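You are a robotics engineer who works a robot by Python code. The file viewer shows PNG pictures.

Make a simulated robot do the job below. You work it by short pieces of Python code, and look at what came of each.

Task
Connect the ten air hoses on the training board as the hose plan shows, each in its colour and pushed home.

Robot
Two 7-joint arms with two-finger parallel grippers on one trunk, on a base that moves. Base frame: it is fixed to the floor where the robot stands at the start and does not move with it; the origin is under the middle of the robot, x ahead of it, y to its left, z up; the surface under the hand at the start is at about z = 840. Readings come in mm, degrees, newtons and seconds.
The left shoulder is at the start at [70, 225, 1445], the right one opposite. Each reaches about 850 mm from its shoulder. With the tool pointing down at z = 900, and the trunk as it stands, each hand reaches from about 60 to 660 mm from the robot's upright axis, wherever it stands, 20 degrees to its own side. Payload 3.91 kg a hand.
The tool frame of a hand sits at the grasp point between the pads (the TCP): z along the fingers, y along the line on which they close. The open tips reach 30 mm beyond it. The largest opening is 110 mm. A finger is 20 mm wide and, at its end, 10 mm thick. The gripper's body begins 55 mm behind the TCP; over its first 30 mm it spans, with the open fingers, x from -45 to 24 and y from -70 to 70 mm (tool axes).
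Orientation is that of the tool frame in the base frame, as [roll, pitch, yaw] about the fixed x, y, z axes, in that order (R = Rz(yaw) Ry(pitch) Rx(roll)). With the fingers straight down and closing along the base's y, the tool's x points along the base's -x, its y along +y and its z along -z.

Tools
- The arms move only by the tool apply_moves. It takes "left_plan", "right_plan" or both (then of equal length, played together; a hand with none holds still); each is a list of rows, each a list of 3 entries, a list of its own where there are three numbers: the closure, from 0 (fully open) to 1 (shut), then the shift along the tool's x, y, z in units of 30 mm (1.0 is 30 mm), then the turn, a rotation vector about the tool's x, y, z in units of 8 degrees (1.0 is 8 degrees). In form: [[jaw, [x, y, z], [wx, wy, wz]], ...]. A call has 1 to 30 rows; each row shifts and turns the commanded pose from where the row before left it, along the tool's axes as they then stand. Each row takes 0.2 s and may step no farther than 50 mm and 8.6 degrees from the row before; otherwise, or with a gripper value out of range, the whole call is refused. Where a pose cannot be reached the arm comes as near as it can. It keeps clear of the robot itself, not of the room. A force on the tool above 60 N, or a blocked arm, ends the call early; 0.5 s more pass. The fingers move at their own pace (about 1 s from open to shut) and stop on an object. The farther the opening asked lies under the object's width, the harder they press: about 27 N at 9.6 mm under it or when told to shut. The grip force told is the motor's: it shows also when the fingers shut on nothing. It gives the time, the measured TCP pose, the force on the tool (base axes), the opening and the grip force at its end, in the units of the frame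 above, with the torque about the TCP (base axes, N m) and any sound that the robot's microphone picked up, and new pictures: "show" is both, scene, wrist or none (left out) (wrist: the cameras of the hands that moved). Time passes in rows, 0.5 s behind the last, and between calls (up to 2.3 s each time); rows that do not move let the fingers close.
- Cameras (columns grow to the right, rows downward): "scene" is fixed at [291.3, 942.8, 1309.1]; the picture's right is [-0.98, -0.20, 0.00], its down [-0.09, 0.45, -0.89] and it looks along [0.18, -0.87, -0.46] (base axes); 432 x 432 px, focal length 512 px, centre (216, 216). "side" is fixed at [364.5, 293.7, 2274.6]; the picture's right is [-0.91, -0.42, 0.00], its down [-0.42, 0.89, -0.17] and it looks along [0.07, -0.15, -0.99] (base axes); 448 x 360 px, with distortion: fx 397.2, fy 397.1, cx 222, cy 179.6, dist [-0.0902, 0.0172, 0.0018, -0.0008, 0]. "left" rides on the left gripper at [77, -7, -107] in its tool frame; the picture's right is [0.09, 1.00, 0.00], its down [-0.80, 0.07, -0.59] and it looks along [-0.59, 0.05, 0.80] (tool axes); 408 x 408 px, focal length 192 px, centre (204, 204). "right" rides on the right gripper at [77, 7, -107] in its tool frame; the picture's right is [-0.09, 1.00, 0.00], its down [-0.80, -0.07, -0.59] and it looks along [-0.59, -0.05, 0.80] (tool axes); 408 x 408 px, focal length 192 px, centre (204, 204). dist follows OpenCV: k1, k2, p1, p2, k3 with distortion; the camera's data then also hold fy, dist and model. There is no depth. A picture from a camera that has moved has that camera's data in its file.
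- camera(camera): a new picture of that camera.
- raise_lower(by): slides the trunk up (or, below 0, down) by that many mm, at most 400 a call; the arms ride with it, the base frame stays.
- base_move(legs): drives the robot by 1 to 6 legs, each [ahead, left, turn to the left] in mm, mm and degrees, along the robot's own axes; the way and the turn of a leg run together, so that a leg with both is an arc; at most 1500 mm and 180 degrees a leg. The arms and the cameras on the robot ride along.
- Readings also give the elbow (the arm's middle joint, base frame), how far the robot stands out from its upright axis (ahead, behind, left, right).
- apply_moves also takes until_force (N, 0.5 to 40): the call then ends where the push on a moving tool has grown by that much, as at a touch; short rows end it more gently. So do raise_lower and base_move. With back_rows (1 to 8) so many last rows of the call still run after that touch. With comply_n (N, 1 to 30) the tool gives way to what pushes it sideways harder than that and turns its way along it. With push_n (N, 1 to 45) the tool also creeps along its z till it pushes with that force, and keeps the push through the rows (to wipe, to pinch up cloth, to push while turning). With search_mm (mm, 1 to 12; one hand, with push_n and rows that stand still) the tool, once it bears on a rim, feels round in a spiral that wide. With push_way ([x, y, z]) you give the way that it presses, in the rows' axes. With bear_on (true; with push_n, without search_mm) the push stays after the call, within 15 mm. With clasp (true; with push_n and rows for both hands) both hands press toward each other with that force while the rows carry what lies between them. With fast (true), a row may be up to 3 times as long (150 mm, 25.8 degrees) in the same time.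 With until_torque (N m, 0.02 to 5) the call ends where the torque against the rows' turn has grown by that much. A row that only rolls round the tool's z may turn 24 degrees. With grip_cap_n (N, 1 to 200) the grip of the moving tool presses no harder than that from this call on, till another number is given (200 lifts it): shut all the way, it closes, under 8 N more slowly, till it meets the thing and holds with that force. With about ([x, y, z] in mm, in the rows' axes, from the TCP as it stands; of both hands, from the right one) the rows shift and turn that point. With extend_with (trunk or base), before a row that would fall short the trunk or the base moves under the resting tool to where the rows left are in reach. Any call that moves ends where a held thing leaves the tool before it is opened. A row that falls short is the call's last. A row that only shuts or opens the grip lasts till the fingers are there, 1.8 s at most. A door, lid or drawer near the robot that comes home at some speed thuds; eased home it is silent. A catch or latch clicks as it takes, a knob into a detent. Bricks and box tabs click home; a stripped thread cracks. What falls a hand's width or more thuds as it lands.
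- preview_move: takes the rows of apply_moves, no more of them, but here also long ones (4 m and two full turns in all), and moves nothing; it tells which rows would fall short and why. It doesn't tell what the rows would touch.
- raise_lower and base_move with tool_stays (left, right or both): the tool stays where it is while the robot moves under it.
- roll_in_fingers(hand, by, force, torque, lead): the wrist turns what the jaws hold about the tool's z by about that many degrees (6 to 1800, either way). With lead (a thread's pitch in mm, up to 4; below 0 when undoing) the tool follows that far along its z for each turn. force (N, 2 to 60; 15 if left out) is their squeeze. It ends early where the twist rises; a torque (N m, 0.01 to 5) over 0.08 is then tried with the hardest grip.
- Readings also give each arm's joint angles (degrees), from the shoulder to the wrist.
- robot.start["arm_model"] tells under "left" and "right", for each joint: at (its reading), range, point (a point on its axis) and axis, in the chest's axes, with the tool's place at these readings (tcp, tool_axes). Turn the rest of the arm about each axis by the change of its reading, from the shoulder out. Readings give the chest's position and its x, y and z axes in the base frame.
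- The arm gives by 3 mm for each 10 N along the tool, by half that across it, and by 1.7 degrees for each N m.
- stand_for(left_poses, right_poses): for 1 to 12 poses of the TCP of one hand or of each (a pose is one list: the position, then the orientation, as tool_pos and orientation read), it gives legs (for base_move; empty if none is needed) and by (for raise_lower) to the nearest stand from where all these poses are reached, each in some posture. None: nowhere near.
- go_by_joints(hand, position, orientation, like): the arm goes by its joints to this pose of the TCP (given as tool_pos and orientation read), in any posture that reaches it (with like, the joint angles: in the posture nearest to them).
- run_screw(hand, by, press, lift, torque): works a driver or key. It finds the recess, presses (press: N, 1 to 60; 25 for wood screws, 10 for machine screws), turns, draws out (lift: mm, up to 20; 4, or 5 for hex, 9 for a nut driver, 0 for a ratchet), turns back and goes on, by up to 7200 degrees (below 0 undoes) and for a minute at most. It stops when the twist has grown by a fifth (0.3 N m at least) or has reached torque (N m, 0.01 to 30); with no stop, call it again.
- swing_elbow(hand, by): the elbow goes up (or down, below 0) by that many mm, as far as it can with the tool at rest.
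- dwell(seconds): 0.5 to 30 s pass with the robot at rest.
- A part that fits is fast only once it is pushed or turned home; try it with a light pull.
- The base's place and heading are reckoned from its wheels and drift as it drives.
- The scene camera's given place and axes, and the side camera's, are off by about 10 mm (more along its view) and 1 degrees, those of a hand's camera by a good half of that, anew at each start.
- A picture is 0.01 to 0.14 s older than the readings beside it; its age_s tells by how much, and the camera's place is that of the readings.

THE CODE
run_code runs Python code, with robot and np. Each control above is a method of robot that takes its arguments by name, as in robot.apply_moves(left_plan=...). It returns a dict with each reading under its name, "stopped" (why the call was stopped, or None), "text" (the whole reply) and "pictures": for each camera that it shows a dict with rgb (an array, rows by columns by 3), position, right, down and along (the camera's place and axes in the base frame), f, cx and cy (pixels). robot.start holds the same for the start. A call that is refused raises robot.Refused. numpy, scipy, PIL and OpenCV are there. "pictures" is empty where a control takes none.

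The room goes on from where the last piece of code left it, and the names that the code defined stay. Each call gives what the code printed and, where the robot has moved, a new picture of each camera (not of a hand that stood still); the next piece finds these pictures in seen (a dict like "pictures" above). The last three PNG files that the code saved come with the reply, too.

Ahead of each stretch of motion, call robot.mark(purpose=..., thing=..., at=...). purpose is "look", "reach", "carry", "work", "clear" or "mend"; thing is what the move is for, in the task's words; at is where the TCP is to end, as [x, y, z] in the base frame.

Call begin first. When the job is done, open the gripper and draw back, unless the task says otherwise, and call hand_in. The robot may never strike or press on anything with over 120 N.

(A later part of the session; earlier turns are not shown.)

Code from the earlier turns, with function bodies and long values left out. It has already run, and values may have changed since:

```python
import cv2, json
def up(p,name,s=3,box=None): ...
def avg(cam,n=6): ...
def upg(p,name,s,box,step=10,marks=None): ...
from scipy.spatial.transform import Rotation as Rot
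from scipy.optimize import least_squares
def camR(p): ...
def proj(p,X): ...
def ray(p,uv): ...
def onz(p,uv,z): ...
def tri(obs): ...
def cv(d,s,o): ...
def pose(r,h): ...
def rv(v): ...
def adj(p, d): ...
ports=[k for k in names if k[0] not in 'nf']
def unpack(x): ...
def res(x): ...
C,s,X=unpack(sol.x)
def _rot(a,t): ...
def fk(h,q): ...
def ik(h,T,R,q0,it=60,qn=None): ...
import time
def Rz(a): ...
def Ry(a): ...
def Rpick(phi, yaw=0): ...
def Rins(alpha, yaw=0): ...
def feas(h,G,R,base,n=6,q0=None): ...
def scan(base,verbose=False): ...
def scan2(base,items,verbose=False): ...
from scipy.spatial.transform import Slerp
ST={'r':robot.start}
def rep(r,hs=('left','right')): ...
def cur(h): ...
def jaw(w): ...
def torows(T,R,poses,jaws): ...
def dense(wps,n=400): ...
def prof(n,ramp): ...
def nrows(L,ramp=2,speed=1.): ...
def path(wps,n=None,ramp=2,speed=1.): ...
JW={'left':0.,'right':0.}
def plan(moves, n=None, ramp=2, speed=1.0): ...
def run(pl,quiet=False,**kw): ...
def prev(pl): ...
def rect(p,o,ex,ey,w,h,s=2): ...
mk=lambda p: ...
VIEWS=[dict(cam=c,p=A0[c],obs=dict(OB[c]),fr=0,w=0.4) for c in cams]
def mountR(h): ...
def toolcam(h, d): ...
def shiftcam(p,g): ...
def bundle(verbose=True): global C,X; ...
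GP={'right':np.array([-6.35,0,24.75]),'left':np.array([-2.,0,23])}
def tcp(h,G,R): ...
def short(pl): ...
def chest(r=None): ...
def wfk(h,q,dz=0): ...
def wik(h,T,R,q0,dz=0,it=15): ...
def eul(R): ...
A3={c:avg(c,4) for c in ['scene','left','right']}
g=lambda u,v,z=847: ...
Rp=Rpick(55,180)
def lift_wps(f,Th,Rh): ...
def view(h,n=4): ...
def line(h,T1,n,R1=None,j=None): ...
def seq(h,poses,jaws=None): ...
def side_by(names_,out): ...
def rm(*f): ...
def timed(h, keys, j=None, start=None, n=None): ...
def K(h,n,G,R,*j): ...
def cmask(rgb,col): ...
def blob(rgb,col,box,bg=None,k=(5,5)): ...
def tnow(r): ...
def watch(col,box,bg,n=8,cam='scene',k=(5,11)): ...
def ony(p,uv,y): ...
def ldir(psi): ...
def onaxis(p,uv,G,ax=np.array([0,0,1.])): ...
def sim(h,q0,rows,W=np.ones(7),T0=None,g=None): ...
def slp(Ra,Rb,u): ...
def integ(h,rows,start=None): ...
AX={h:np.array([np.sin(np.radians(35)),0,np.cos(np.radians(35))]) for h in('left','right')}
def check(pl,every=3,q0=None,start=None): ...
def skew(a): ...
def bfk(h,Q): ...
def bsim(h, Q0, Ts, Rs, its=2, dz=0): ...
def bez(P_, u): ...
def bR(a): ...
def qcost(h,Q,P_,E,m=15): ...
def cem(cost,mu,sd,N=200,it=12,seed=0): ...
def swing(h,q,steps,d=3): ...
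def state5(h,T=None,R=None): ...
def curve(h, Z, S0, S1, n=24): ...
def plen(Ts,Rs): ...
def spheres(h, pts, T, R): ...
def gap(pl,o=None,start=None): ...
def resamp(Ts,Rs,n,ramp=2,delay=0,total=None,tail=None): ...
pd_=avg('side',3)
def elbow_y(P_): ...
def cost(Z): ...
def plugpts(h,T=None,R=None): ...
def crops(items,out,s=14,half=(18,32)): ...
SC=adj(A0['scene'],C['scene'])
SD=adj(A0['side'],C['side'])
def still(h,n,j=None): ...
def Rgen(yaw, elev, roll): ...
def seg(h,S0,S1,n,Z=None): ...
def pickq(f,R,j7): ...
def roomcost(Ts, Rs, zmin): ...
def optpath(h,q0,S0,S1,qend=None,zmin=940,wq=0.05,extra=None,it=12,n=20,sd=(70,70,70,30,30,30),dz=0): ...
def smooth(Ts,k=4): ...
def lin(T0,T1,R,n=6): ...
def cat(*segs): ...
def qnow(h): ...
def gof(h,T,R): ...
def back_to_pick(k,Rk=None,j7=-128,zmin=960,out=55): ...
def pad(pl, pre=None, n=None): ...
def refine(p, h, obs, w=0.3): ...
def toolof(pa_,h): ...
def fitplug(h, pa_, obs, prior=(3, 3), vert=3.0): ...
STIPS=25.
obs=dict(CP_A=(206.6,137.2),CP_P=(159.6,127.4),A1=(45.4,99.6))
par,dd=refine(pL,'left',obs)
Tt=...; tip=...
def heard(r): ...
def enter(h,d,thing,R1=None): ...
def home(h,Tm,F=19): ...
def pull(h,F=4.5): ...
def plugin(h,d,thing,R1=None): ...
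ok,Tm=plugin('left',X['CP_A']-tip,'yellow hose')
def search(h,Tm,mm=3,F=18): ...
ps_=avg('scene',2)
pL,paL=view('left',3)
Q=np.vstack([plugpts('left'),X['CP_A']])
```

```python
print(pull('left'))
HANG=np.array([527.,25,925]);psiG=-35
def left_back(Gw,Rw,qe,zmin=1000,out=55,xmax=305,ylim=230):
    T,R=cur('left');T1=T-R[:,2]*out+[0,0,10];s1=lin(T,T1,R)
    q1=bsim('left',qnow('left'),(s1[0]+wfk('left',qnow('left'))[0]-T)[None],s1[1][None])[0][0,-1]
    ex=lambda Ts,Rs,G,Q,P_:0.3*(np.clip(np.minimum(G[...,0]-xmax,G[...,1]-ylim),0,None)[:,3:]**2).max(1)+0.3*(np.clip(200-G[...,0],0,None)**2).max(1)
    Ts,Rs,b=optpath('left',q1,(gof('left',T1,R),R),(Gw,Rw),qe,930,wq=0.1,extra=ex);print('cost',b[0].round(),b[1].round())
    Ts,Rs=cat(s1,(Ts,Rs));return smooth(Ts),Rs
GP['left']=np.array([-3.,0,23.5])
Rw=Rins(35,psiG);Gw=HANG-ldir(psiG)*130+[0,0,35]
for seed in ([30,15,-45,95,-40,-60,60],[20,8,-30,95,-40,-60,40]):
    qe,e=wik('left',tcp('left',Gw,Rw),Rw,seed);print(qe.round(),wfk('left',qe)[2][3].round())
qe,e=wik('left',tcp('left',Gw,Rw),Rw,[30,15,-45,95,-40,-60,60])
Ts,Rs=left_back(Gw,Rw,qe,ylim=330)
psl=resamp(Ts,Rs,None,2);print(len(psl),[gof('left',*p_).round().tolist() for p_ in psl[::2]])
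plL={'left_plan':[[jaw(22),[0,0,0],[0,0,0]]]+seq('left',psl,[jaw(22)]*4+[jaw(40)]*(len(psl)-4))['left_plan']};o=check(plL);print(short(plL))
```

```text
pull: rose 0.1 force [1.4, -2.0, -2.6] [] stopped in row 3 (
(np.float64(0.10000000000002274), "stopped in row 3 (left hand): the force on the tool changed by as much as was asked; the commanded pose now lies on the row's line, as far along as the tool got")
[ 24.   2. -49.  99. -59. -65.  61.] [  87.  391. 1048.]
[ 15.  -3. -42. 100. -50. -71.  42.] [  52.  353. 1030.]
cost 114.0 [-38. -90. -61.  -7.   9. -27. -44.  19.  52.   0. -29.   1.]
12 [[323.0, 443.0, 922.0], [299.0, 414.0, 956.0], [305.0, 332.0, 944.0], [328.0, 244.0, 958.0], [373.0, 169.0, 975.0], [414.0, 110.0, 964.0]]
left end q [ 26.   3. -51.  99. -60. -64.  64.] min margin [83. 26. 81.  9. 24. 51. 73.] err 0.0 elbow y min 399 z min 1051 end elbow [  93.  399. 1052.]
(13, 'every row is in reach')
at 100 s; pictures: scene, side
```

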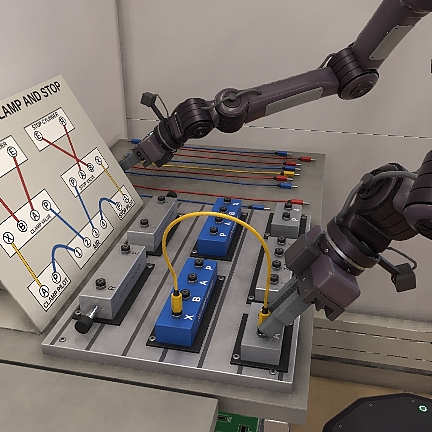

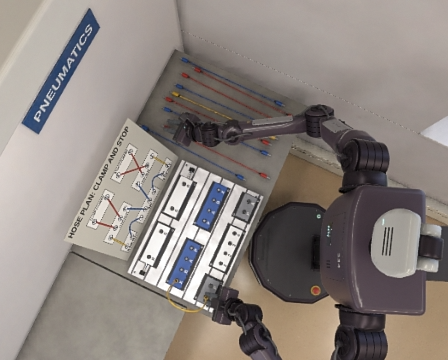

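```python
def left_back(Gw,Rw,qe,zmin=955,out=55,xmax=305,ylim=230):
    T,R=cur('left');T1=T-R[:,2]*out+[0,0,10];s1=lin(T,T1,R)
    q1=bsim('left',qnow('left'),(s1[0]+wfk('left',qnow('left'))[0]-T)[None],s1[1][None])[0][0,-1]
    ex=lambda Ts,Rs,G,Q,P_:0.3*(np.clip(np.minimum(G[...,0]-xmax,G[...,1]-ylim),0,None)[:,3:]**2).max(1)+0.3*(np.clip(200-G[...,0],0,None)**2).max(1)
    Ts,Rs,b=optpath('left',q1,(gof('left',T1,R),R),(Gw,Rw),qe,zmin,wq=0.1,extra=ex);print('cost',b[0].round(),b[1].round())
    Ts,Rs=cat(s1,(Ts,Rs));return smooth(Ts),Rs
Gw=HANG-ldir(psiG)*130+[0,0,45]
qe,e=wik('left',tcp('left',Gw,Rw),Rw,[34,15,-52,95,-50,-60,65])
Ts,Rs=left_back(Gw,Rw,qe,ylim=330)
psl=resamp(Ts,Rs,None,2,)
def pick_pre(k,Rk=None):
    Rk=Rp if Rk is None else Rk;G=X[k].copy();G[2]=846.0;return tcp('right',G,Rk),Rk
Tp,_=pick_pre('f1');print(Tp)
pl={'left_plan':[[jaw(22),[0,0,0],[0,0,0]]]+seq('left',psl,[jaw(22)]*4+[jaw(40)]*(len(psl)-4))['left_plan']}
pl.update(timed('right',[(5,Tp+[0,0,6],Rp)]));pl=pad(pl,{'right':len(psl)-4})
o=check(pl);print(min(gap(pl,o)));pv=short(pl);print(pv)
def touch_grip(Tp,Rk):
    T,R=cur('right');ps=[(Tp+[0,0,z],Rk) for z in (3,1,-1,-3,-5)]
    ps+=[(ps[-1][0]+[0,0,0.6],Rk)]*2
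    r=run(seq('right',ps,[JW['right']]*5+[jaw(17),1.0]),quiet=True,until_force=3,back_rows=2);rep(r,['right']);return r
if 'every row' in pv[1]:
    robot.mark(purpose='clear',thing='yellow hose',at=list(psl[-1][0]))
    r=run(pl)
    robot.mark(purpose='reach',thing='red hose',at=list(Tp))
    r=touch_grip(Tp,Rp)
    p,pa=view('right',3);upg(p,'a.png',10,(165,145,240,235),marks=proj(pa,plugpts('right')))
```

```text
cost 114.0 [ -32. -122.  -12.  -15.   20.  -37.  -57.   51.   14.    8.  -25.   20.]
[711.05 -50.87 867.14]
left end q [ 31.   4. -53.  99. -65. -62.  72.] min margin [83. 27. 78.  9. 19. 48. 68.] err 0.0 elbow y min 408 z min 1062 end elbow [ 110.  408. 1064.]
right end q [  14.   35.  -23.   74.    5.  -34. -131.] min margin [ 76.  58. 124.  62.  79.  77.  41.] err 0.0 elbow y min -221 z min 1077 end elbow [ 239. -204. 1077.]
hose span (of 325) [609, 624, 585, 515, 443, 371, 345]
127
(13, 'every row is in reach')
t 103.8 stopped None chest [-27.4, 113.6, 1315.0]
left pos=[410.0, 109.4, 986.5] orient=[179.7, 35.1, 145.0] force=[-0.6, 0.2, 0.2] torque=[0.01, -0.02, 0.02] width=39.4 force=0.1 joint =[32.3, 4.4, -54.0, 99.2, -64.9, -61.2, 74.1] elbow=[113.3, 413.0, 1067.7]
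right pos=[711.8, -51.2, 872.3] orient=[-179.8, -55.0, -0.2] force=[0.3, -0.4, -0.6] torque=[0.0, 0.01, -0.01] width=21.6 force=0.0 joint =[13.7, 35.1, -23.6, 73.9, 4.5, -33.8, -130.6] elbow=[239.7, -201.5, 1076.2]
  | left joints allow a turn about the tool's z of: [320.0, -110.0]
  | right joints allow a turn about the tool's z of: [150.0, -130.0]
t 106.7 stopped None chest [-27.4, 113.6, 1315.1]
right pos=[709.2, -50.0, 866.0] orient=[179.4, -54.9, 0.5] force=[0.3, 0.4, 1.4] torque=[0.01, 0.0, 0.01] width=12.5 force=26.6 joint =[14.0, 34.9, -24.6, 73.0, 5.4, -33.4, -130.9] elbow=[239.3, -200.7, 1079.7]
  | right joints allow a turn about the tool's z of: [150.0, -130.0]
  | a touch in row 5; it went on from row 6
at 107 s; pictures: scene, right, left, side, a.png
```

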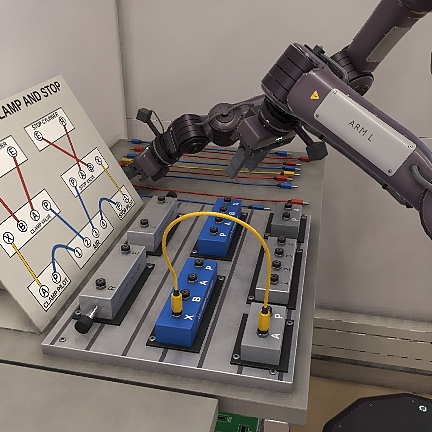

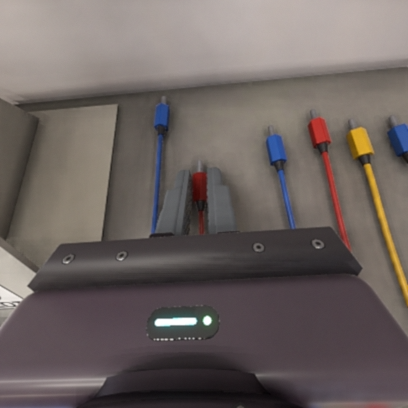

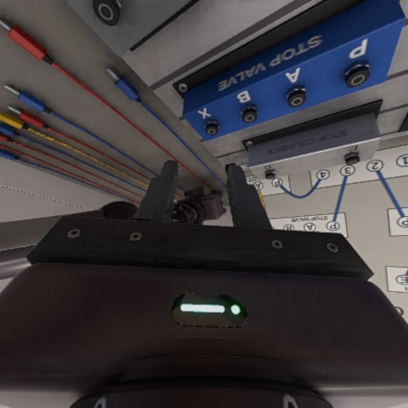

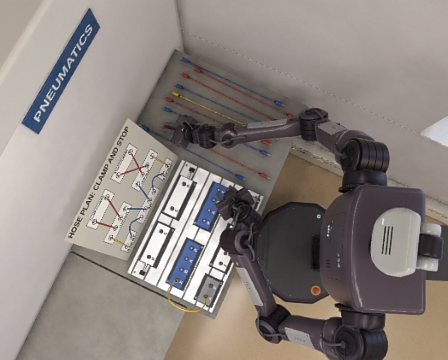

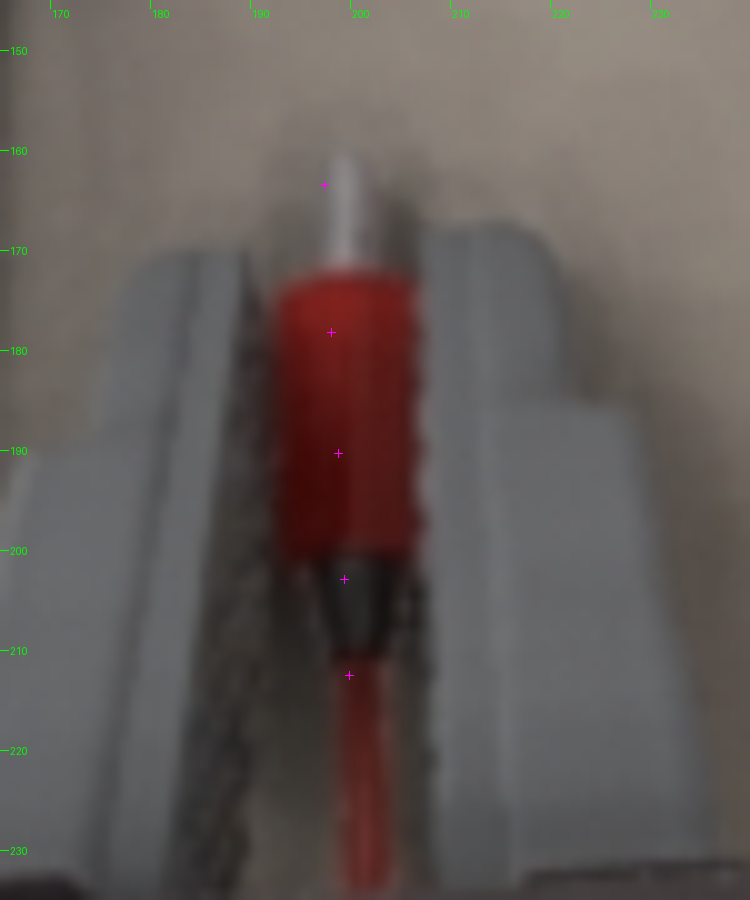

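```python
f=X['f1'];Rh=Rgen(0,10,75)
pl=timed('right',[K('right',2,f+[-3,0,45],Rp),K('right',8,[705,f[1],1100],Rgen(0,5,38)),K('right',15,[690,f[1],1224],Rh)])
o=check(pl);print(min(gap(pl,o)),elbow_y(np.array([x[2] for x in o['right']])).min());pv=short(pl);print(pv)
if 'every row' in pv[1]:
    robot.mark(purpose='carry',thing='red hose',at=list(tcp('right',[590,25,1300],Rh)))
    r=run(pl)
    ps_=avg('scene',2);upg(ps_,'a.png',4,(100,0,340,240),marks=proj(SC,[[x,f[1]+10,840] for x in range(400,700,50)]))
    pL,paL=view('left',2);upg(pL,'b.png',4,(0,60,300,260),marks=proj(paL,[[x,f[1]+10,840] for x in range(400,700,50)]))
```

```text
right end q [ 10.  27.  33. 105. -52. -12. -68.] min margin [ 70.  50. 114.  39.  32.  75.  42.] err 0.0 elbow y min -239 z min 1060 end elbow [ 219. -192. 1060.]
129 -313.7521137677269
(15, 'every row is in reach')
t 110.9 stopped None chest [-27.3, 113.1, 1315.4]
right pos=[670.2, -71.8, 1226.5] orient=[-90.0, -17.9, -56.3] force=[-0.8, -0.3, -0.5] torque=[-0.02, 0.01, 0.02] width=12.5 force=27.0 joint =[9.8, 27.2, 33.3, 105.2, -51.4, -11.7, -67.6] elbow=[215.1, -193.6, 1058.6]
  | right joints allow a turn about the tool's z of: [260.0, -140.0]
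at 112 s; pictures: scene, right, side, a.png, b.png
```

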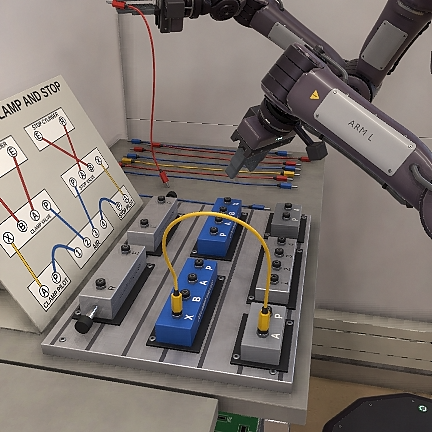

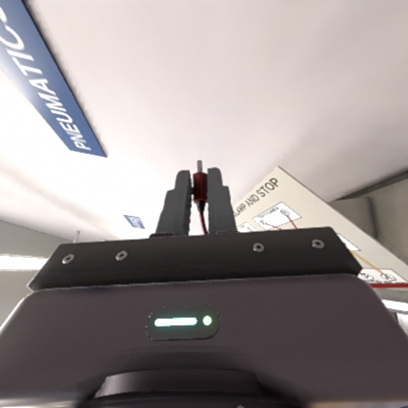

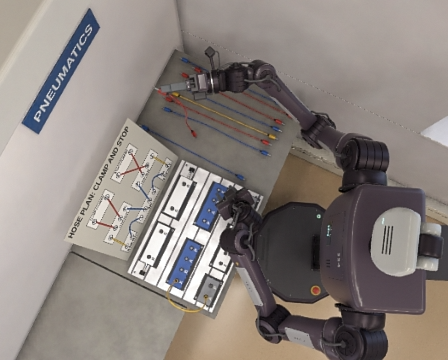

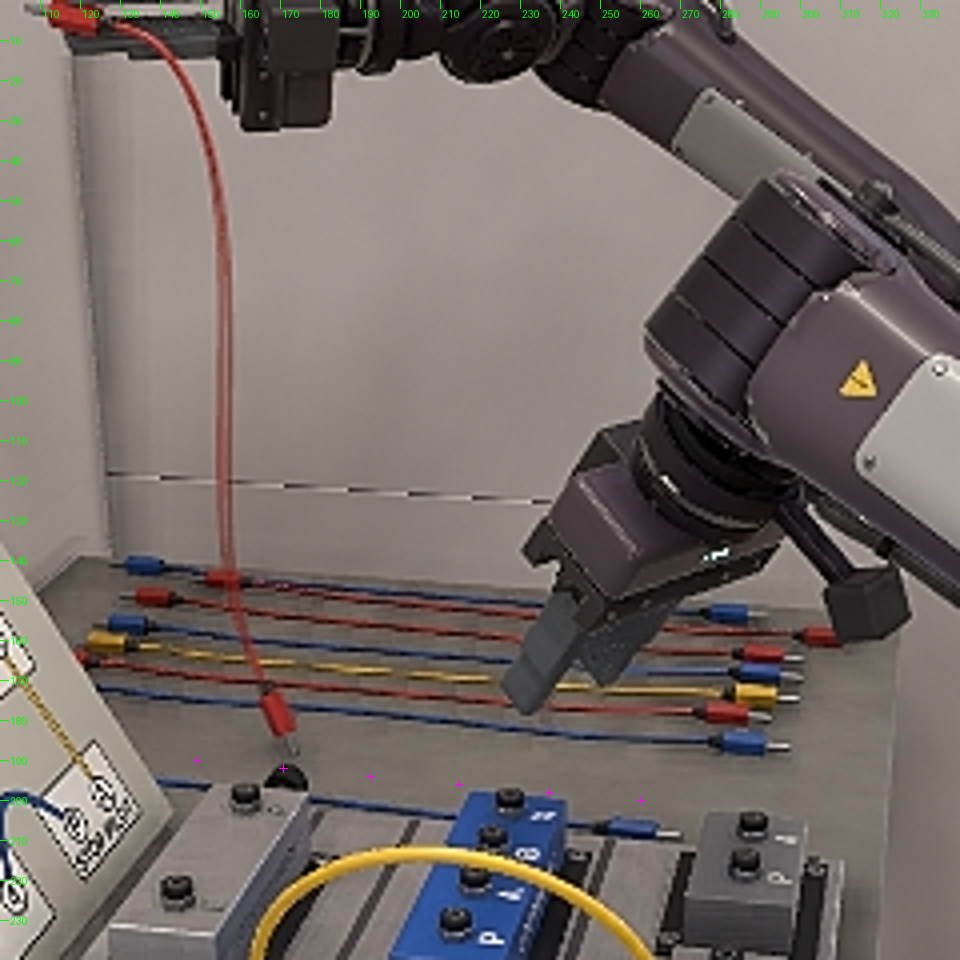

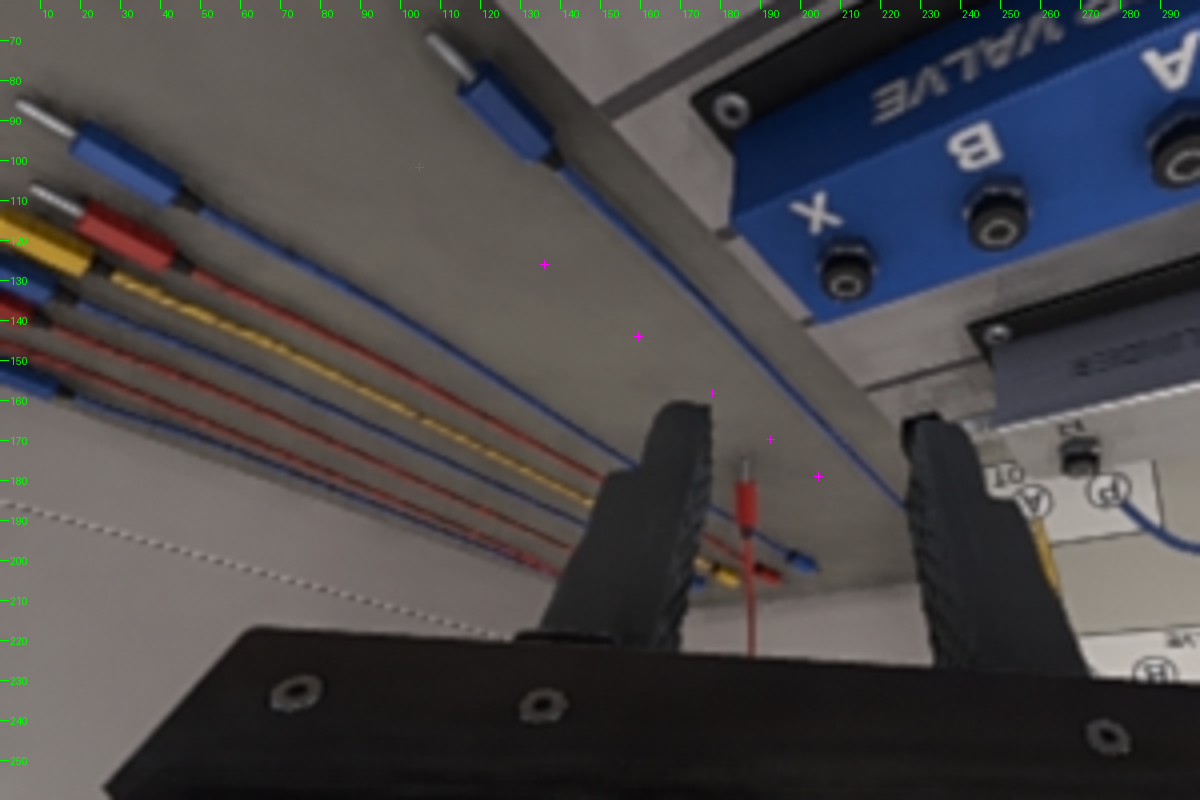

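```python
def rcos(n): 
    u=np.arange(1,n+1)/n;return u-np.sin(2*np.pi*u)/(2*np.pi)
def sstep(n):
    u=np.arange(1,n+1)/n;return u*u*(3-2*u)
def liftoff(Gtip,Gend,Rend=None,n1=5,n2=12):
    T,R=cur('right');G0=gof('right',T,R);Rend=R if Rend is None else Rend
    G1=np.array([Gtip[0]+65,Gtip[1],1247.]);ps=[G0+(G1-G0)*u for u in sstep(n1)];Rs=[R]*n1
    for i,u in enumerate(rcos(n2)):
        g=G1+(Gend-G1)*u;g[2]=G1[2]+(Gend[2]-G1[2])*min(1,(i+1)/7.);ps.append(g);Rs.append(slp(R,Rend,u))
    return seq('right',[(tcp('right',g,r_),r_) for g,r_ in zip(ps,Rs)])
Gtip=tri([(SC,(173.8,188.5)),(paL,(186.3,174))]);print(Gtip)
GH=np.array([592,25,1302.])
pl=liftoff(Gtip,GH,Rh);o=check(pl);print(min(gap(pl,o)));pv=short(pl);print(pv)
bgL=None
if 'every row' in pv[1]:
    r=run(pl)
    tr=watch('r',(160,150,240,200),A3['scene']['rgb'],n=8);print(tr.T)
```

```text
[597.5  -54.93 845.37]
right end q [  9.  26.  31. 131. -57. -28. -48.] min margin [ 74.  49. 110.  13.  26.  87. 105.] err 0.0 elbow y min -203 z min 1056 end elbow [ 213. -189. 1056.]
218
(17, 'every row is in reach')
t 117.7 stopped None chest [-27.6, 113.4, 1315.4]
right pos=[578.5, 5.3, 1305.3] orient=[-90.0, -17.9, -56.3] force=[-0.4, 0.7, -0.5] torque=[0.0, 0.02, 0.01] width=12.5 force=26.9 joint =[8.8, 26.3, 30.9, 130.8, -55.8, -27.5, -47.8] elbow=[212.2, -189.8, 1056.3]
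  | right joints allow a turn about the tool's z of: [230.0, -140.0]
[[199.5 194.5 186.5 186.5 193.5 200.5 199.5 189.5]
 [170.5 171.5 170.5 166.5 165.5 168.5 171.5 172.5]]
at 120 s; pictures: scene, right, side
```

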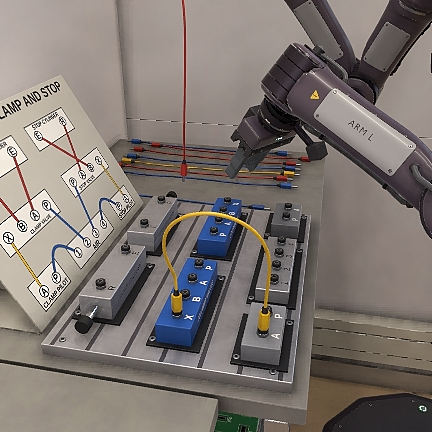

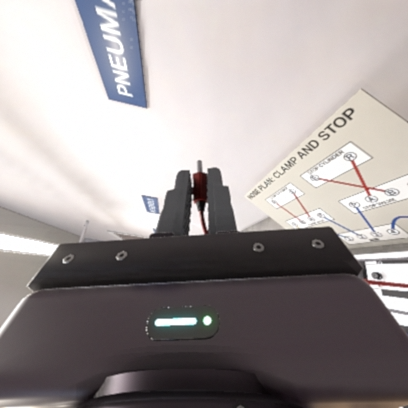

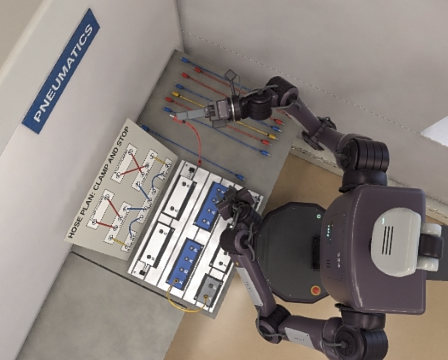

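```python
def settle(col,Gh,first=8,maxn=8):
    uv=proj(SC,Gh)[0].astype(int);box=(uv[0]-28,uv[1]-14,uv[0]+28,uv[1]+14)
    for i in range(maxn):
        r=robot.dwell(seconds=first if i==0 else 5);ST['r']=r
        ims=np.array([robot.camera(camera='scene')['pictures']['scene']['rgb'][box[1]-40:box[3],box[0]:box[2]].astype(float) for k in range(4)])
        d=np.sort(np.abs(ims-ims.mean(0)).max((0,3)).ravel())[-20]
        print('t',r['t'],'motion',round(d,1))
        if d<9: break
def hanglook(Gh,out='a.png'):
    global ps_,pd_,pL,paL
    ps_=avg('scene',2);pd_=avg('side',2);pL,paL=view('left',3)
    Q=np.array([Gh+[0,0,z] for z in(-25,0,12,19)])
    crops([(ps_,SC,Q),(pd_,SD,Q),(pL,paL,Q)],out,s=13,half=(20,30))
Gh=GH+[-56,0,-374]
settle('r',Gh);hanglook(Gh)
```

```text
t 130.4 motion 2.2
at 130 s; pictures: scene, side, a.png
```

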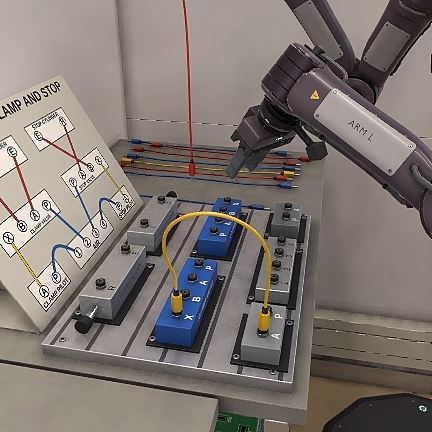

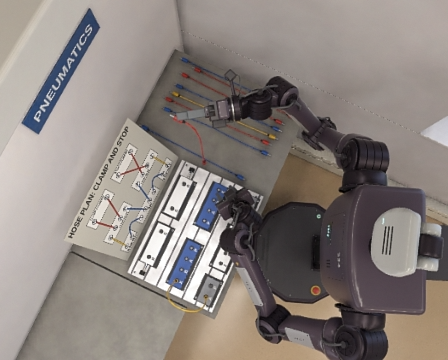

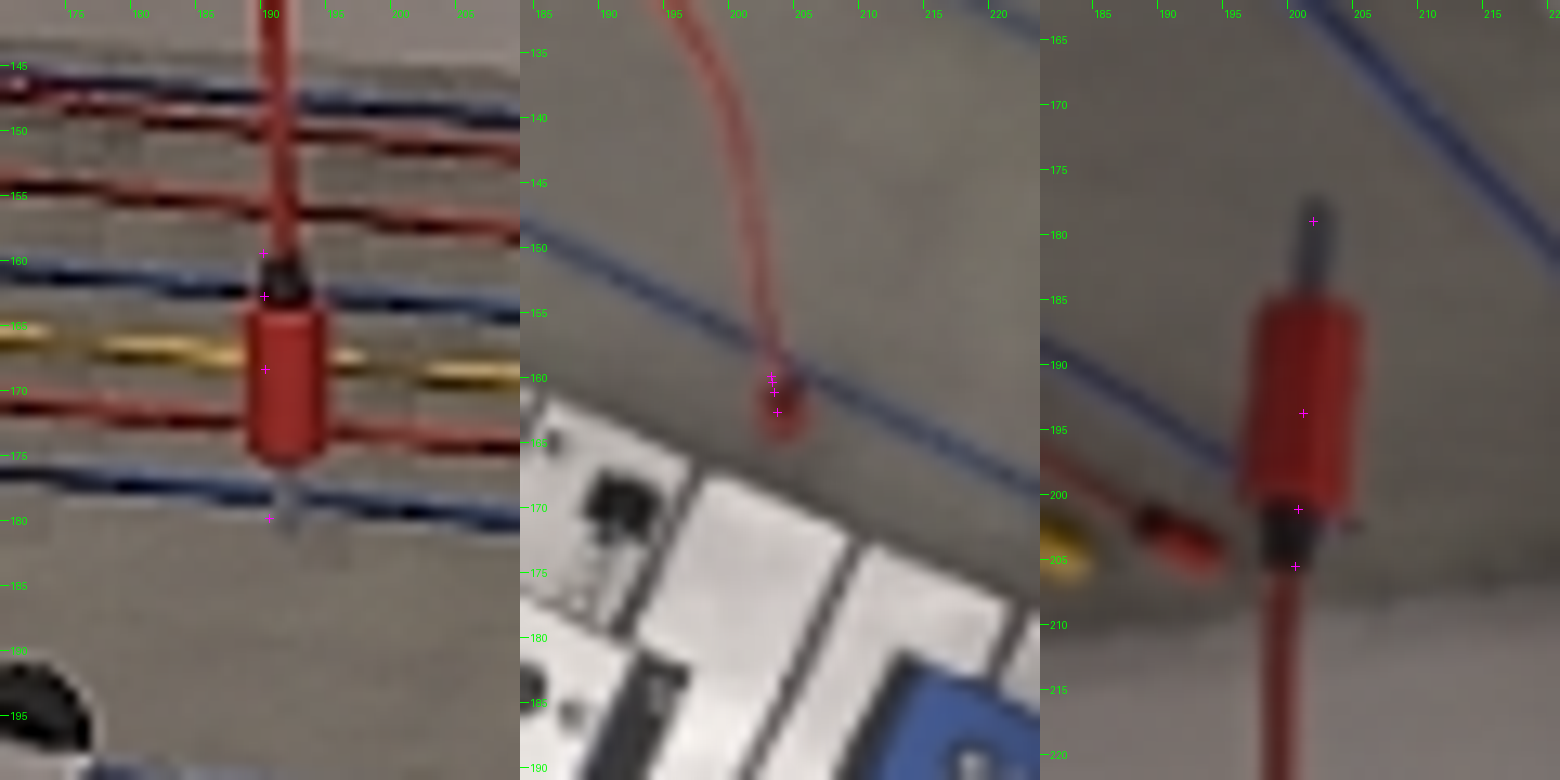

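```python
def catch(Hc,thing,psi=None):
    psi=psiG if psi is None else psi;Rg=Rins(35,psi)
    pl=timed('left',[K('left',4,Hc-ldir(psi)*40+[0,0,3],Rg,jaw(34)),K('left',8,Hc,Rg,jaw(28))]);pl['left_plan']+=[[1.0,[0,0,0],[0,0,0]]]
    o=check(pl);pv=short(pl);print(min(gap(pl,o)),pv)
    if 'every row' not in pv[1]: return
    robot.mark(purpose='reach',thing=thing,at=list(tcp('left',Hc,Rg)))
    r=run(pl)
    global pL,paL,ps_
    pL,paL=view('left',3);ps_=avg('scene',2);Tt,Rt=toolof(paL,'left');print('plug in hand by sight',Rt.T@(Hc-Tt))
    crops([(ps_,SC,plugpts('left',Tt,Rt)),(pL,paL,plugpts('left',Tt,Rt))],'a.png',s=12,half=(24,36))
obs=[(SC,(192.0,169.6)),(SD,(204.2,162.3)),(paL,(200.9,193.3))]
Hc=tri(obs);print(Hc,[(proj(a,Hc)[0]-b_).round(1) for a,b_ in obs],tri([(SC,(192.2,180.5)),(paL,(202.2,177.5))]),tri([(SC,(191.7,159.8)),(paL,(199.7,206))]))
catch(Hc,'red hose')
```

```text
[532.19  27.44 927.79] [array([-0. , -0.5]), array([ 0.1, -0.1]), array([ 0.4, -0.7])] [532.21  27.57 902.8 ] [532.9   25.62 947.76]
left end q [ 45. -12. -63.  62. -41. -48.  57.] min margin [100.  11.  84.  49.  24.  55. 101.] err 0.0 elbow y min 345 z min 1073 end elbow [ 185.  345. 1119.]
143 (9, 'every row is in reach')
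t 133.6 stopped None chest [-25.8, 113.0, 1314.8]
left pos=[518.3, 35.9, 944.0] orient=[-179.8, 34.9, 145.3] force=[-0.3, 0.5, 0.7] torque=[0.01, -0.01, 0.01] width=12.0 force=27.0 joint =[44.9, -11.7, -62.6, 63.0, -41.3, -48.2, 56.4] elbow=[182.3, 348.2, 1117.7]
  | left joints allow a turn about the tool's z of: [190.0, -10.0]
plug in hand by sight [-5.27  2.75 22.95]
at 134 s; pictures: scene, left, side, a.png
```

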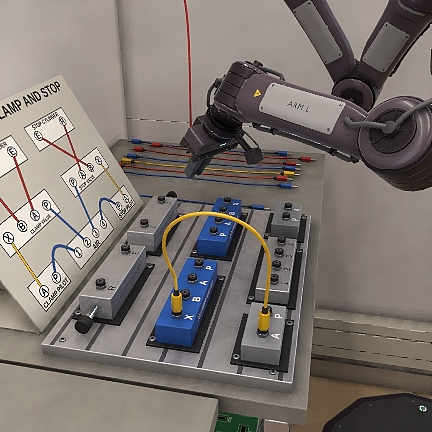

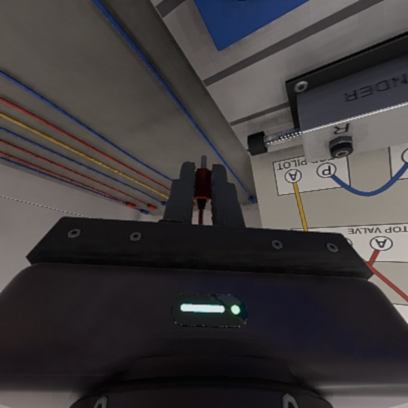

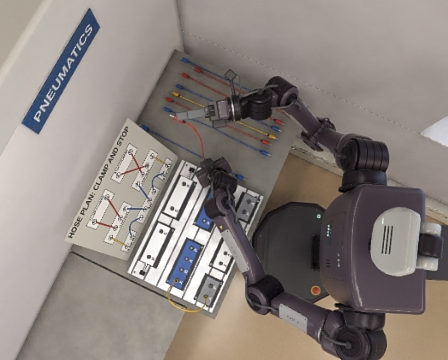

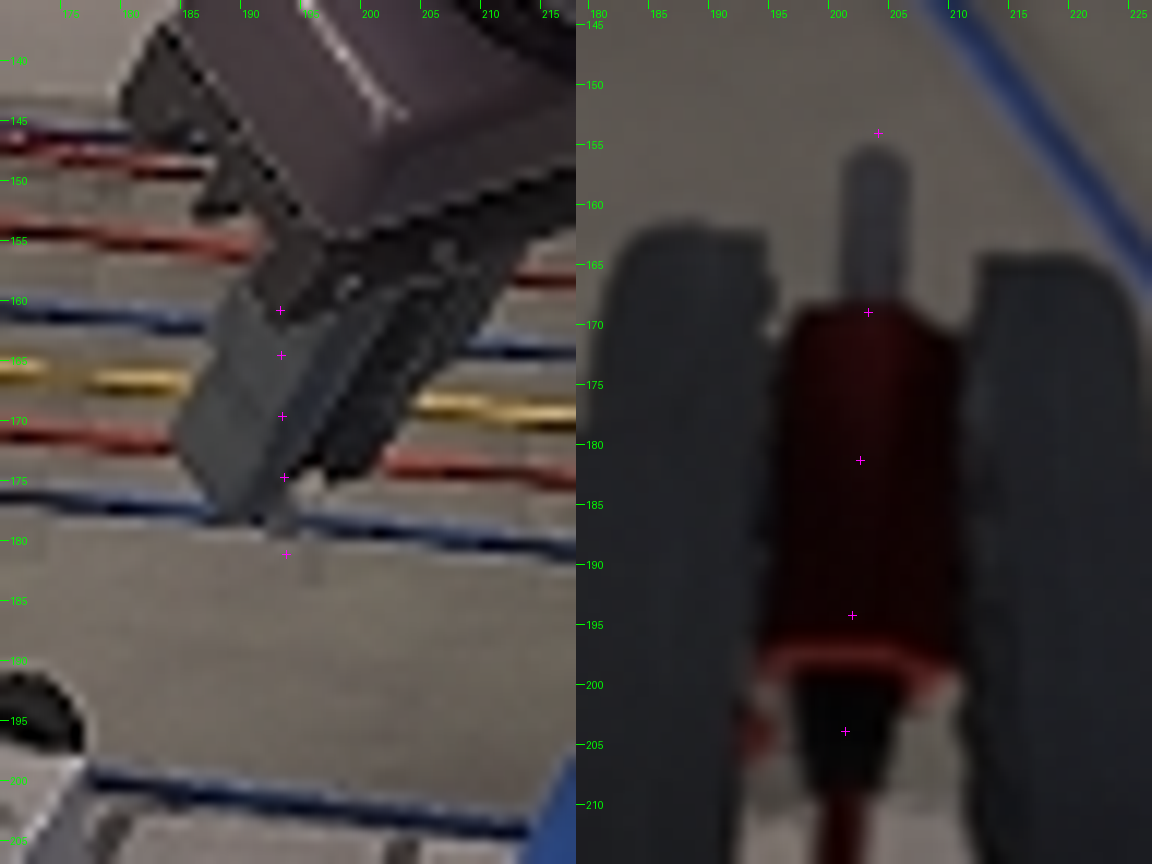

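```python
from scipy.optimize import minimize
def arch(a,b,L=366.,n=30):
    A=X[a]+[0,0,32];B_=X[b]+[0,0,32];d=B_-A;ch=np.hypot(d[0],d[1]);ds=L/n
    con=lambda th:np.array([ds*np.cos(th).sum()-ch,ds*np.sin(th).sum()-d[2]])
    E=lambda th:(np.diff(np.r_[np.pi/2,th,-np.pi/2])**2).sum()+ds**2/70.**3*np.cumsum(ds*np.sin(th)).sum()*2
    s_=minimize(E,np.linspace(np.pi/2,-np.pi/2,n),constraints={'type':'eq','fun':con},method='SLSQP');th=s_.x
    u=np.r_[0,np.cumsum(ds*np.cos(th))];z=np.r_[0,np.cumsum(ds*np.sin(th))]
    P_=A+np.outer(u,[d[0]/ch,d[1]/ch,0])+np.outer(z,[0,0,1])
    return np.vstack([X[a]+[0,0,10],X[a]+[0,0,22],P_,X[b]+[0,0,22],X[b]+[0,0,10]])
ARCH={'y1':arch('CV_X','CP_A')}
print(ARCH['y1'].min(0),ARCH['y1'].max(0))
upg(ps_,'a.png',4,(130,180,330,360),marks=proj(SC,ARCH['y1']))
BOX=np.array([[0,0,19,10,21,11],[0,0,-22,11,28,32],[0,0,-63,24,68,9],[0,0,-88,24,62,17],[-34,0,-82,11,35,25],[0,0,-120,33,33,15],[0,0,-165,42,42,35],[84,0,-116,16,20,16],[55,0,-128,22,8,12.]])
def handdist(Ts,Rs,pts,skipfingers=False):
    # Ts (...,3), Rs (...,3,3) -> least distance of the hand's boxes to the points
    q=np.einsum('...ij,...ki->...kj',Rs,pts-Ts[...,None,:]);Bx=BOX[2:] if skipfingers else BOX
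    d=np.abs(q[...,None,:]-Bx[:,:3])-Bx[:,3:];sd=np.linalg.norm(np.clip(d,0,None),axis=-1)+np.minimum(d.max(-1),0)
    return sd.min((-1,-2))-2.2
def allarch(): return np.vstack(list(ARCH.values()))
def archgap(pl):
    for k,rows in pl.items():
        h=k[:-5];ps=integ(h,rows);Ts=np.array([p_[0] for p_ in ps]);Rs=np.array([p_[1] for p_ in ps])
        Tt=np.concatenate([Ts+Rs@(GP[h]+AX[h]*25)]);dt=np.linalg.norm(Tt[:,None]-allarch()[None],axis=2).min()
        print(h,'to arches',handdist(Ts,Rs,allarch()).round().astype(int).tolist(),'tip',round(dt))
def static_gap(GL,RL,GR,RR,ql0,qr0):
    TL=tcp('left',GL,RL);TR=tcp('right',GR,RR);ql,e1=wik('left',TL,RL,ql0,it=10);qr,e2=wik('right',TR,RR,qr0,it=10)
    a=spheres('left',wfk('left',ql)[2],TL,RL);b_=spheres('right',wfk('right',qr)[2],TR,RR)
    return round((np.linalg.norm(a[0][:,None]-b_[0][None],axis=2)-a[1][:,None]-b_[1][None]).min()),round(handdist(TL,RL,allarch())),round(handdist(TR,RR,allarch())),ql.round(),qr.round()
for psi in (20,30,40,50): print(psi,handdist(tcp('left',X['CV_B']+[0,0,12],Rins(35,psi)),Rins(35,psi),allarch()).round(),handdist(tcp('left',X['CV_B']+[0,0,45],Rins(35,psi)),Rins(35,psi),allarch()).round())
for W,psi in [((385,375,990),30),((340,385,990),30),((320,390,990),20),((420,400,1130),30),((350,390,990),40)]:
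    print(W,psi,static_gap(np.array(W),Rins(35,psi),X['CC_R']+[0,0,12],Rins(35,80),[0,30,-20,120,-40,-60,90],[40,-10,-10,60,-50,-60,10]))
```

```text
[322.04 435.68 906.89] [ 455.69  445.85 1075.52]
20 15.0 11.0
30 15.0 15.0
40 17.0 17.0
50 20.0 20.0
(385, 375, 990) 30 (82, 27, 65, array([  8.,  15., -24., 121., -51., -95.,  88.]), array([ 43.,  -8., -12.,  47., -48., -54.,   2.]))
(340, 385, 990) 30 (128, 35, 65, array([ -1.,  17., -19., 129., -54., -95.,  88.]), array([ 43.,  -8., -12.,  47., -48., -54.,   2.]))
(320, 390, 990) 20 (151, 31, 65, array([ -8.,  10.,  -7., 133., -70., -88.,  82.]), array([ 43.,  -8., -12.,  47., -48., -54.,   2.]))
(420, 400, 1130) 30 (101, 48, 65, array([  20.,   -9.,  -11.,  122.,  -42., -115.,   56.]), array([ 43.,  -8., -12.,  47., -48., -54.,   2.]))
(350, 390, 990) 40 (116, 34, 65, array([   5.,   19.,  -26.,  126.,  -44., -101.,   93.]), array([ 43.,  -8., -12.,  47., -48., -54.,   2.]))
at 134 s; pictures: a.png
```

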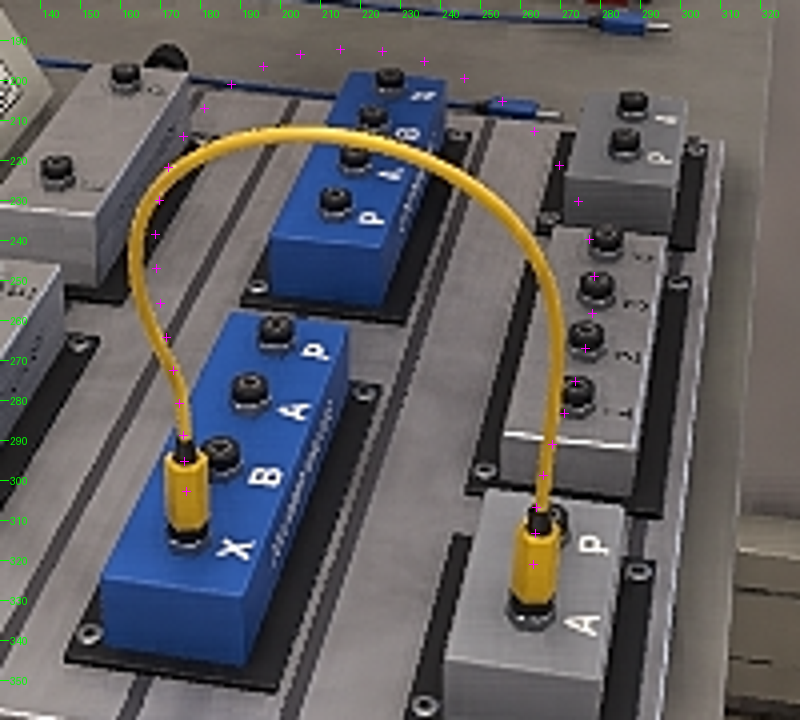

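```python
SL=np.array([(-8,y,-75) for y in(-40,0,40)]+[(0,0,-110),(82,0,-114)]+[(0,0,z) for z in(-35,0,20)],float);SR=np.array([35,35,35,40,24,28,24,20.]+[62,62,50,50,50,50,55,45])
def bsph(Ts,Rs,P_):
    a=Ts[:,:,None]+np.einsum('Nnij,kj->Nnki',Rs,SL);e,w=P_[:,:,3],P_[:,:,4]
    return np.concatenate([a,np.stack([(P_[:,:,2]+e)/2,e,e*.75+w*.25,e*.5+w*.5,e*.25+w*.75,w,P_[:,:,5],P_[:,:,6]],2)],2)
def archcost(h,Ts,Rs,G,m=20,P_=None):
    pts=allarch()[::2]
    d=handdist(Ts[:,1:],Rs[:,1:],pts);tip=G+Rs@AX[h]*25
    dt=np.linalg.norm(tip[:,1:,None]-pts,axis=3).min(2)-5
    return (np.clip(m-d,0,None)**2).max(1)+(np.clip(m-dt,0,None)**2).max(1)
def carry(GR,RR,GL,RL,down={'right':25,'left':0},it=14,n=16,N=120,qeL=None,qeR=None,seed=0,maxspan=285):
    S={'right':((state5('right'),cur('right')[1]),(GR+[0,0,down['right']],RR)),'left':((state5('left'),cur('left')[1]),(GL+[0,0,down['left']],RL))}
    def ev(Z,n):
        o={}
        for i,h in enumerate(('right','left')):
            Ts,Rs,G=curve(h,Z[:,12*i:12*i+12],*S[h],n);o[h]=(Ts,Rs,G)
        return o
    def cost(Z):
        o=ev(Z,n);c=0;sp={};ex={}
        for h,(Ts,Rs,G) in o.items():
            Q,P_,E=bsim(h,qnow(h),Ts+(wfk(h,qnow(h))[0]-Ts[0,0]),Rs);c=c+qcost(h,Q,P_,E,m=12)+5*plen(Ts,Rs)+0.5*archcost(h,Ts,Rs,G)
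            c=c+0.3*roomcost(Ts[:,2:],Rs[:,2:],935)+0.3*(np.clip(958-G[:,2:,2],0,None)**2).max(1)
            c=c+0.3*(np.clip(-100-Q[:,:,5],0,None)**2).max(1)
            if h=='right': c=c+(np.clip(-370-elbow_y(P_),0,None)**2).max(1)
            qe=qeL if h=='left' else qeR
            if qe is not None: c=c+0.03*((Q[:,-1]-qe)**2).sum(1)
            sp[h]=bsph(Ts,Rs,P_);ex[h]=G-Rs@AX[h]*40
        span=np.linalg.norm(ex['left']-ex['right'],axis=2)
        c=c+0.3*(np.clip(span[:,2:]-maxspan,0,None)**2).max(1)+0.5*np.clip(span[:,1]-span[:,0]+5,0,None)**2+0.02*(np.clip(170-span[:,:-2],0,None)**2).max(1)
        g=(np.linalg.norm(sp['left'][:,:,:,None]-sp['right'][:,:,None],axis=4)-SR[:,None]-SR).min((2,3))
        return c+0.3*(np.clip(60-g,0,None)**2).max(1)
    b=cem(cost,np.zeros(24),[60,60,60,20,20,20]*4,N=N,it=it,seed=seed);print('cost',b[0].round(),b[1].round())
    o=ev(b[1][None],60);tr={}
    for h,(Ts,Rs,G) in o.items():
        Ts=Ts[0];Rs=Rs[0];tr[h]=(np.concatenate([Ts,Ts[-1]+np.outer(np.linspace(0,1,9)[1:],[0,0,-down[h]])]),np.concatenate([Rs,[Rs[-1]]*8]))
    tr={h:(smooth(v[0],12),v[1]) for h,v in tr.items()}
    st=[]
    for Ts,Rs in tr.values():
        Q=Rot.from_matrix(Rs);st.append(np.maximum(np.linalg.norm(np.diff(Ts,axis=0),axis=1)/46,np.degrees((Q[:-1].inv()*Q[1:]).magnitude())/8.0))
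    c=np.r_[0,np.cumsum(np.maximum(*st)+1e-6)];nn=nrows(c[-1],3);v=prof(nn,3);s_=np.minimum(np.cumsum(v)/v.sum()*c[-1],c[-1]);pl={}
    for h,(Ts,Rs) in tr.items():
        ps=[(np.array([np.interp(x,c,Ts[:,k]) for k in range(3)]),r_) for x,r_ in zip(s_,Slerp(c,Rot.from_matrix(Rs))(s_).as_matrix())]
        pl.update(seq(h,ps));print(h,[gof(h,*p_).round().astype(int).tolist() for p_ in ps[1::3]])
    o=check(pl);print('gap',gap(pl,o));archgap(pl);print(short(pl));return pl
t0=time.time()
pl=carry(X['CC_R']+[0,0,42],Rins(35,80),np.array([365,380,990.]),Rins(35,30));print(time.time()-t0)
```

```text
cost 144.0 [  27.  -16.   -9.  -12.    4.    3.   70. -105.    1.   10.  -22.   12.  -20.   65.  113.    4.   -7.   10.    5.   -7.   -1.   -7.    2.   -7.]
right [[599, 42, 1284], [612, 109, 1203], [618, 191, 1113], [604, 282, 1041], [578, 375, 986], [569, 403, 947]]
left [[520, 54, 945], [475, 156, 994], [433, 245, 998], [399, 311, 988], [372, 365, 988], [365, 380, 990]]
right end q [ 42. -10.  -7.  53. -52. -60.   4.] min margin [ 76.  12. 117.  13.  20.  50. 126.] err 0.0 elbow y min -189 z min 1056 end elbow [ 291.   47. 1107.]
left end q [  3.  15. -21. 125. -56. -95.  90.] min margin [69. 13. 85. 19. 24. 20. 82.] err 0.0 elbow y min 353 z min 1022 end elbow [ -31.  424. 1025.]
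hose span (of 325) [320, 270, 212, 194, 193, 194, 197, 205, 209]
gap [140, 135, 130, 131, 118, 111, 108, 107, 106, 104, 103, 103, 105, 108, 113, 110, 107]
right to arches [479, 466, 445, 415, 384, 353, 322, 291, 260, 229, 196, 161, 127, 97, 82, 68, 66] tip 124
left to arches [276, 267, 254, 226, 197, 172, 147, 123, 103, 85, 69, 54, 41, 36, 36, 35, 35] tip 74
(17, 'every row is in reach')
6.30512547492981
at 134 s; pictures: scene, side
```

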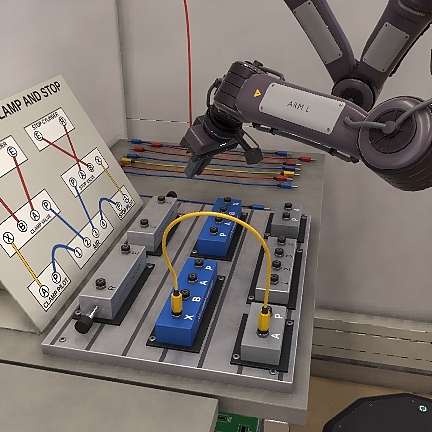

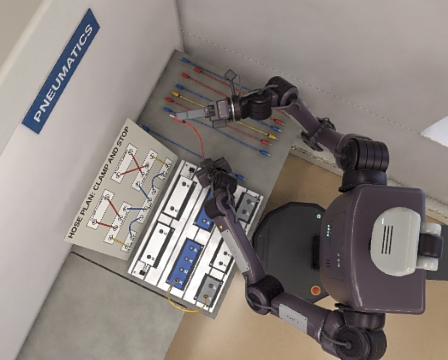

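```python
USED={'CV_X','CP_A'}
def findports(p,pa_,maxd=260,show=False):
    g=cv2.cvtColor(p['rgb'],cv2.COLOR_RGB2GRAY).astype(np.float32);out={};s_=0.25;ax=np.arange(-10,10.01,s_);gx,gy=np.meshgrid(ax,ax)
    tx=np.arange(-5.75,5.76,s_);rr=np.hypot(*np.meshgrid(tx,tx));tp=np.exp(-((rr-2.95)/0.75)**2).astype(np.float32);mk_=((rr<5.7)&(rr>2.0)).astype(np.float32)
    for k in ports:
        if k in USED: continue
        v=pa_['position']-X[k];dist=np.linalg.norm(v);uv0=proj(pa_,X[k])[0]
        if dist>maxd or v[2]/dist<0.33 or (X[k]-pa_['position'])@np.array(pa_['along'])<30 or not(12<uv0[0]<396 and 12<uv0[1]<215): continue
        uv=proj(pa_,X[k]+np.stack([gx.ravel(),gy.ravel(),0*gx.ravel()],1))-0.5
        pt=cv2.remap(g,uv[:,0].reshape(gx.shape).astype(np.float32),uv[:,1].reshape(gx.shape).astype(np.float32),cv2.INTER_CUBIC)
        m=np.nan_to_num(cv2.matchTemplate(pt,tp,cv2.TM_CCOEFF_NORMED,mask=mk_));j,i=np.unravel_index(m.argmax(),m.shape);c=(m.shape[0]-1)/2
        if m.max()>0.6 and 0<i<2*c and 0<j<2*c:
            di=0.5*(m[j,i-1]-m[j,i+1])/(m[j,i-1]-2*m[j,i]+m[j,i+1]);dj=0.5*(m[j-1,i]-m[j+1,i])/(m[j-1,i]-2*m[j,i]+m[j+1,i])
            out[k]=proj(pa_,X[k]+[(i+di-c)*s_,(j+dj-c)*s_,0])[0]
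            if show: print(k,m.max().round(2),out[k].round(1),(out[k]-uv0).round(1),end=' | ')
    return out
def portlook(h,k,half=(20,44),s=12):
    global ps_,pH,paH,pO,paO,OBS
    o='left' if h=='right' else 'right'
    ps_=avg('scene',2);pH,paH=view(h,4);pO,paO=view(o,3)
    OBS=findports(pH,paH,show=True)
    if OBS:
        paH,dd=refine(pH,h,OBS);print('\nrefined',dd,{k_:(proj(paH,X[k_])[0]-v).round(1).tolist() for k_,v in OBS.items()})
    Tt,Rt=toolof(paH,h);Q=np.array([Tt+Rt@(GP[h]+AX[h]*s_) for s_ in(25,0,-12,-20)]+[X[k]])
    items=[(ps_,SC,Q),(pH,paH,Q)];uv=proj(paO,Q)
    if uv.min()>5 and uv[:,0].max()<400 and uv[:,1].max()<240 and (Q[0]-paO['position'])@paO['along']>0:
        ob=findports(pO,paO)
        if ob: paO,_=refine(pO,o,ob)
        items.append((pO,paO,Q))
    crops(items,'a.png',s=s,half=half)
    for nm,(a,b_,c) in zip(('scene',h,o),items): print(nm,'tip,centre,back,boot,port',proj(b_,Q).round(1).tolist())
robot.mark(purpose='carry',thing='red hose',at=list(integ('right',pl['right_plan'])[-1][0]))
r=run(pl);portlook('right','CC_R')
```

```text
t 138.4 stopped None chest [-27.1, 116.3, 1315.0]
right pos=[563.5, 379.3, 962.7] orient=[179.9, 34.8, -100.2] force=[-0.1, 0.3, 0.3] torque=[-0.01, -0.01, 0.02] width=12.5 force=26.8 joint =[41.3, -9.9, -6.9, 53.4, -52.3, -60.8, 4.5] elbow=[289.6, 47.6, 1107.3]
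left pos=[351.8, 374.5, 1007.9] orient=[-179.9, 35.0, -150.5] force=[-0.5, -0.3, 0.3] torque=[-0.02, -0.01, 0.0] width=11.9 force=27.1 joint =[3.5, 14.1, -20.9, 124.8, -56.1, -95.4, 89.1] elbow=[-29.9, 424.1, 1023.3]
  | left joints allow a turn about the tool's z of: [60.0, -160.0]
  | right joints allow a turn about the tool's z of: [20.0, -290.0]
CC_E 0.7 [140.9  39.5] [2.8 9.3] | CV_A 0.68 [378.9  59.3] [-1.5  5.3] | CV_B 0.71 [347.2 111.7] [-0.6  3.3] | 
refined [-0.48 -1.8  -1.76  0.15 -0.19  0.17] {'CC_E': [-0.0, -0.6], 'CV_A': [-0.1, 0.2], 'CV_B': [0.0, 0.2]}
scene tip,centre,back,boot,port [[101.7, 270.5], [99.8, 255.2], [98.8, 247.7], [98.2, 242.6], [100.7, 280.8]]
right tip,centre,back,boot,port [[199.0, 163.5], [200.4, 190.0], [201.1, 203.7], [201.7, 213.2], [198.3, 152.3]]
left tip,centre,back,boot,port [[151.4, 186.4], [149.5, 199.5], [148.6, 205.9], [147.9, 210.4], [154.7, 180.0]]
at 138 s; pictures: scene, right, left, side, a.png
```

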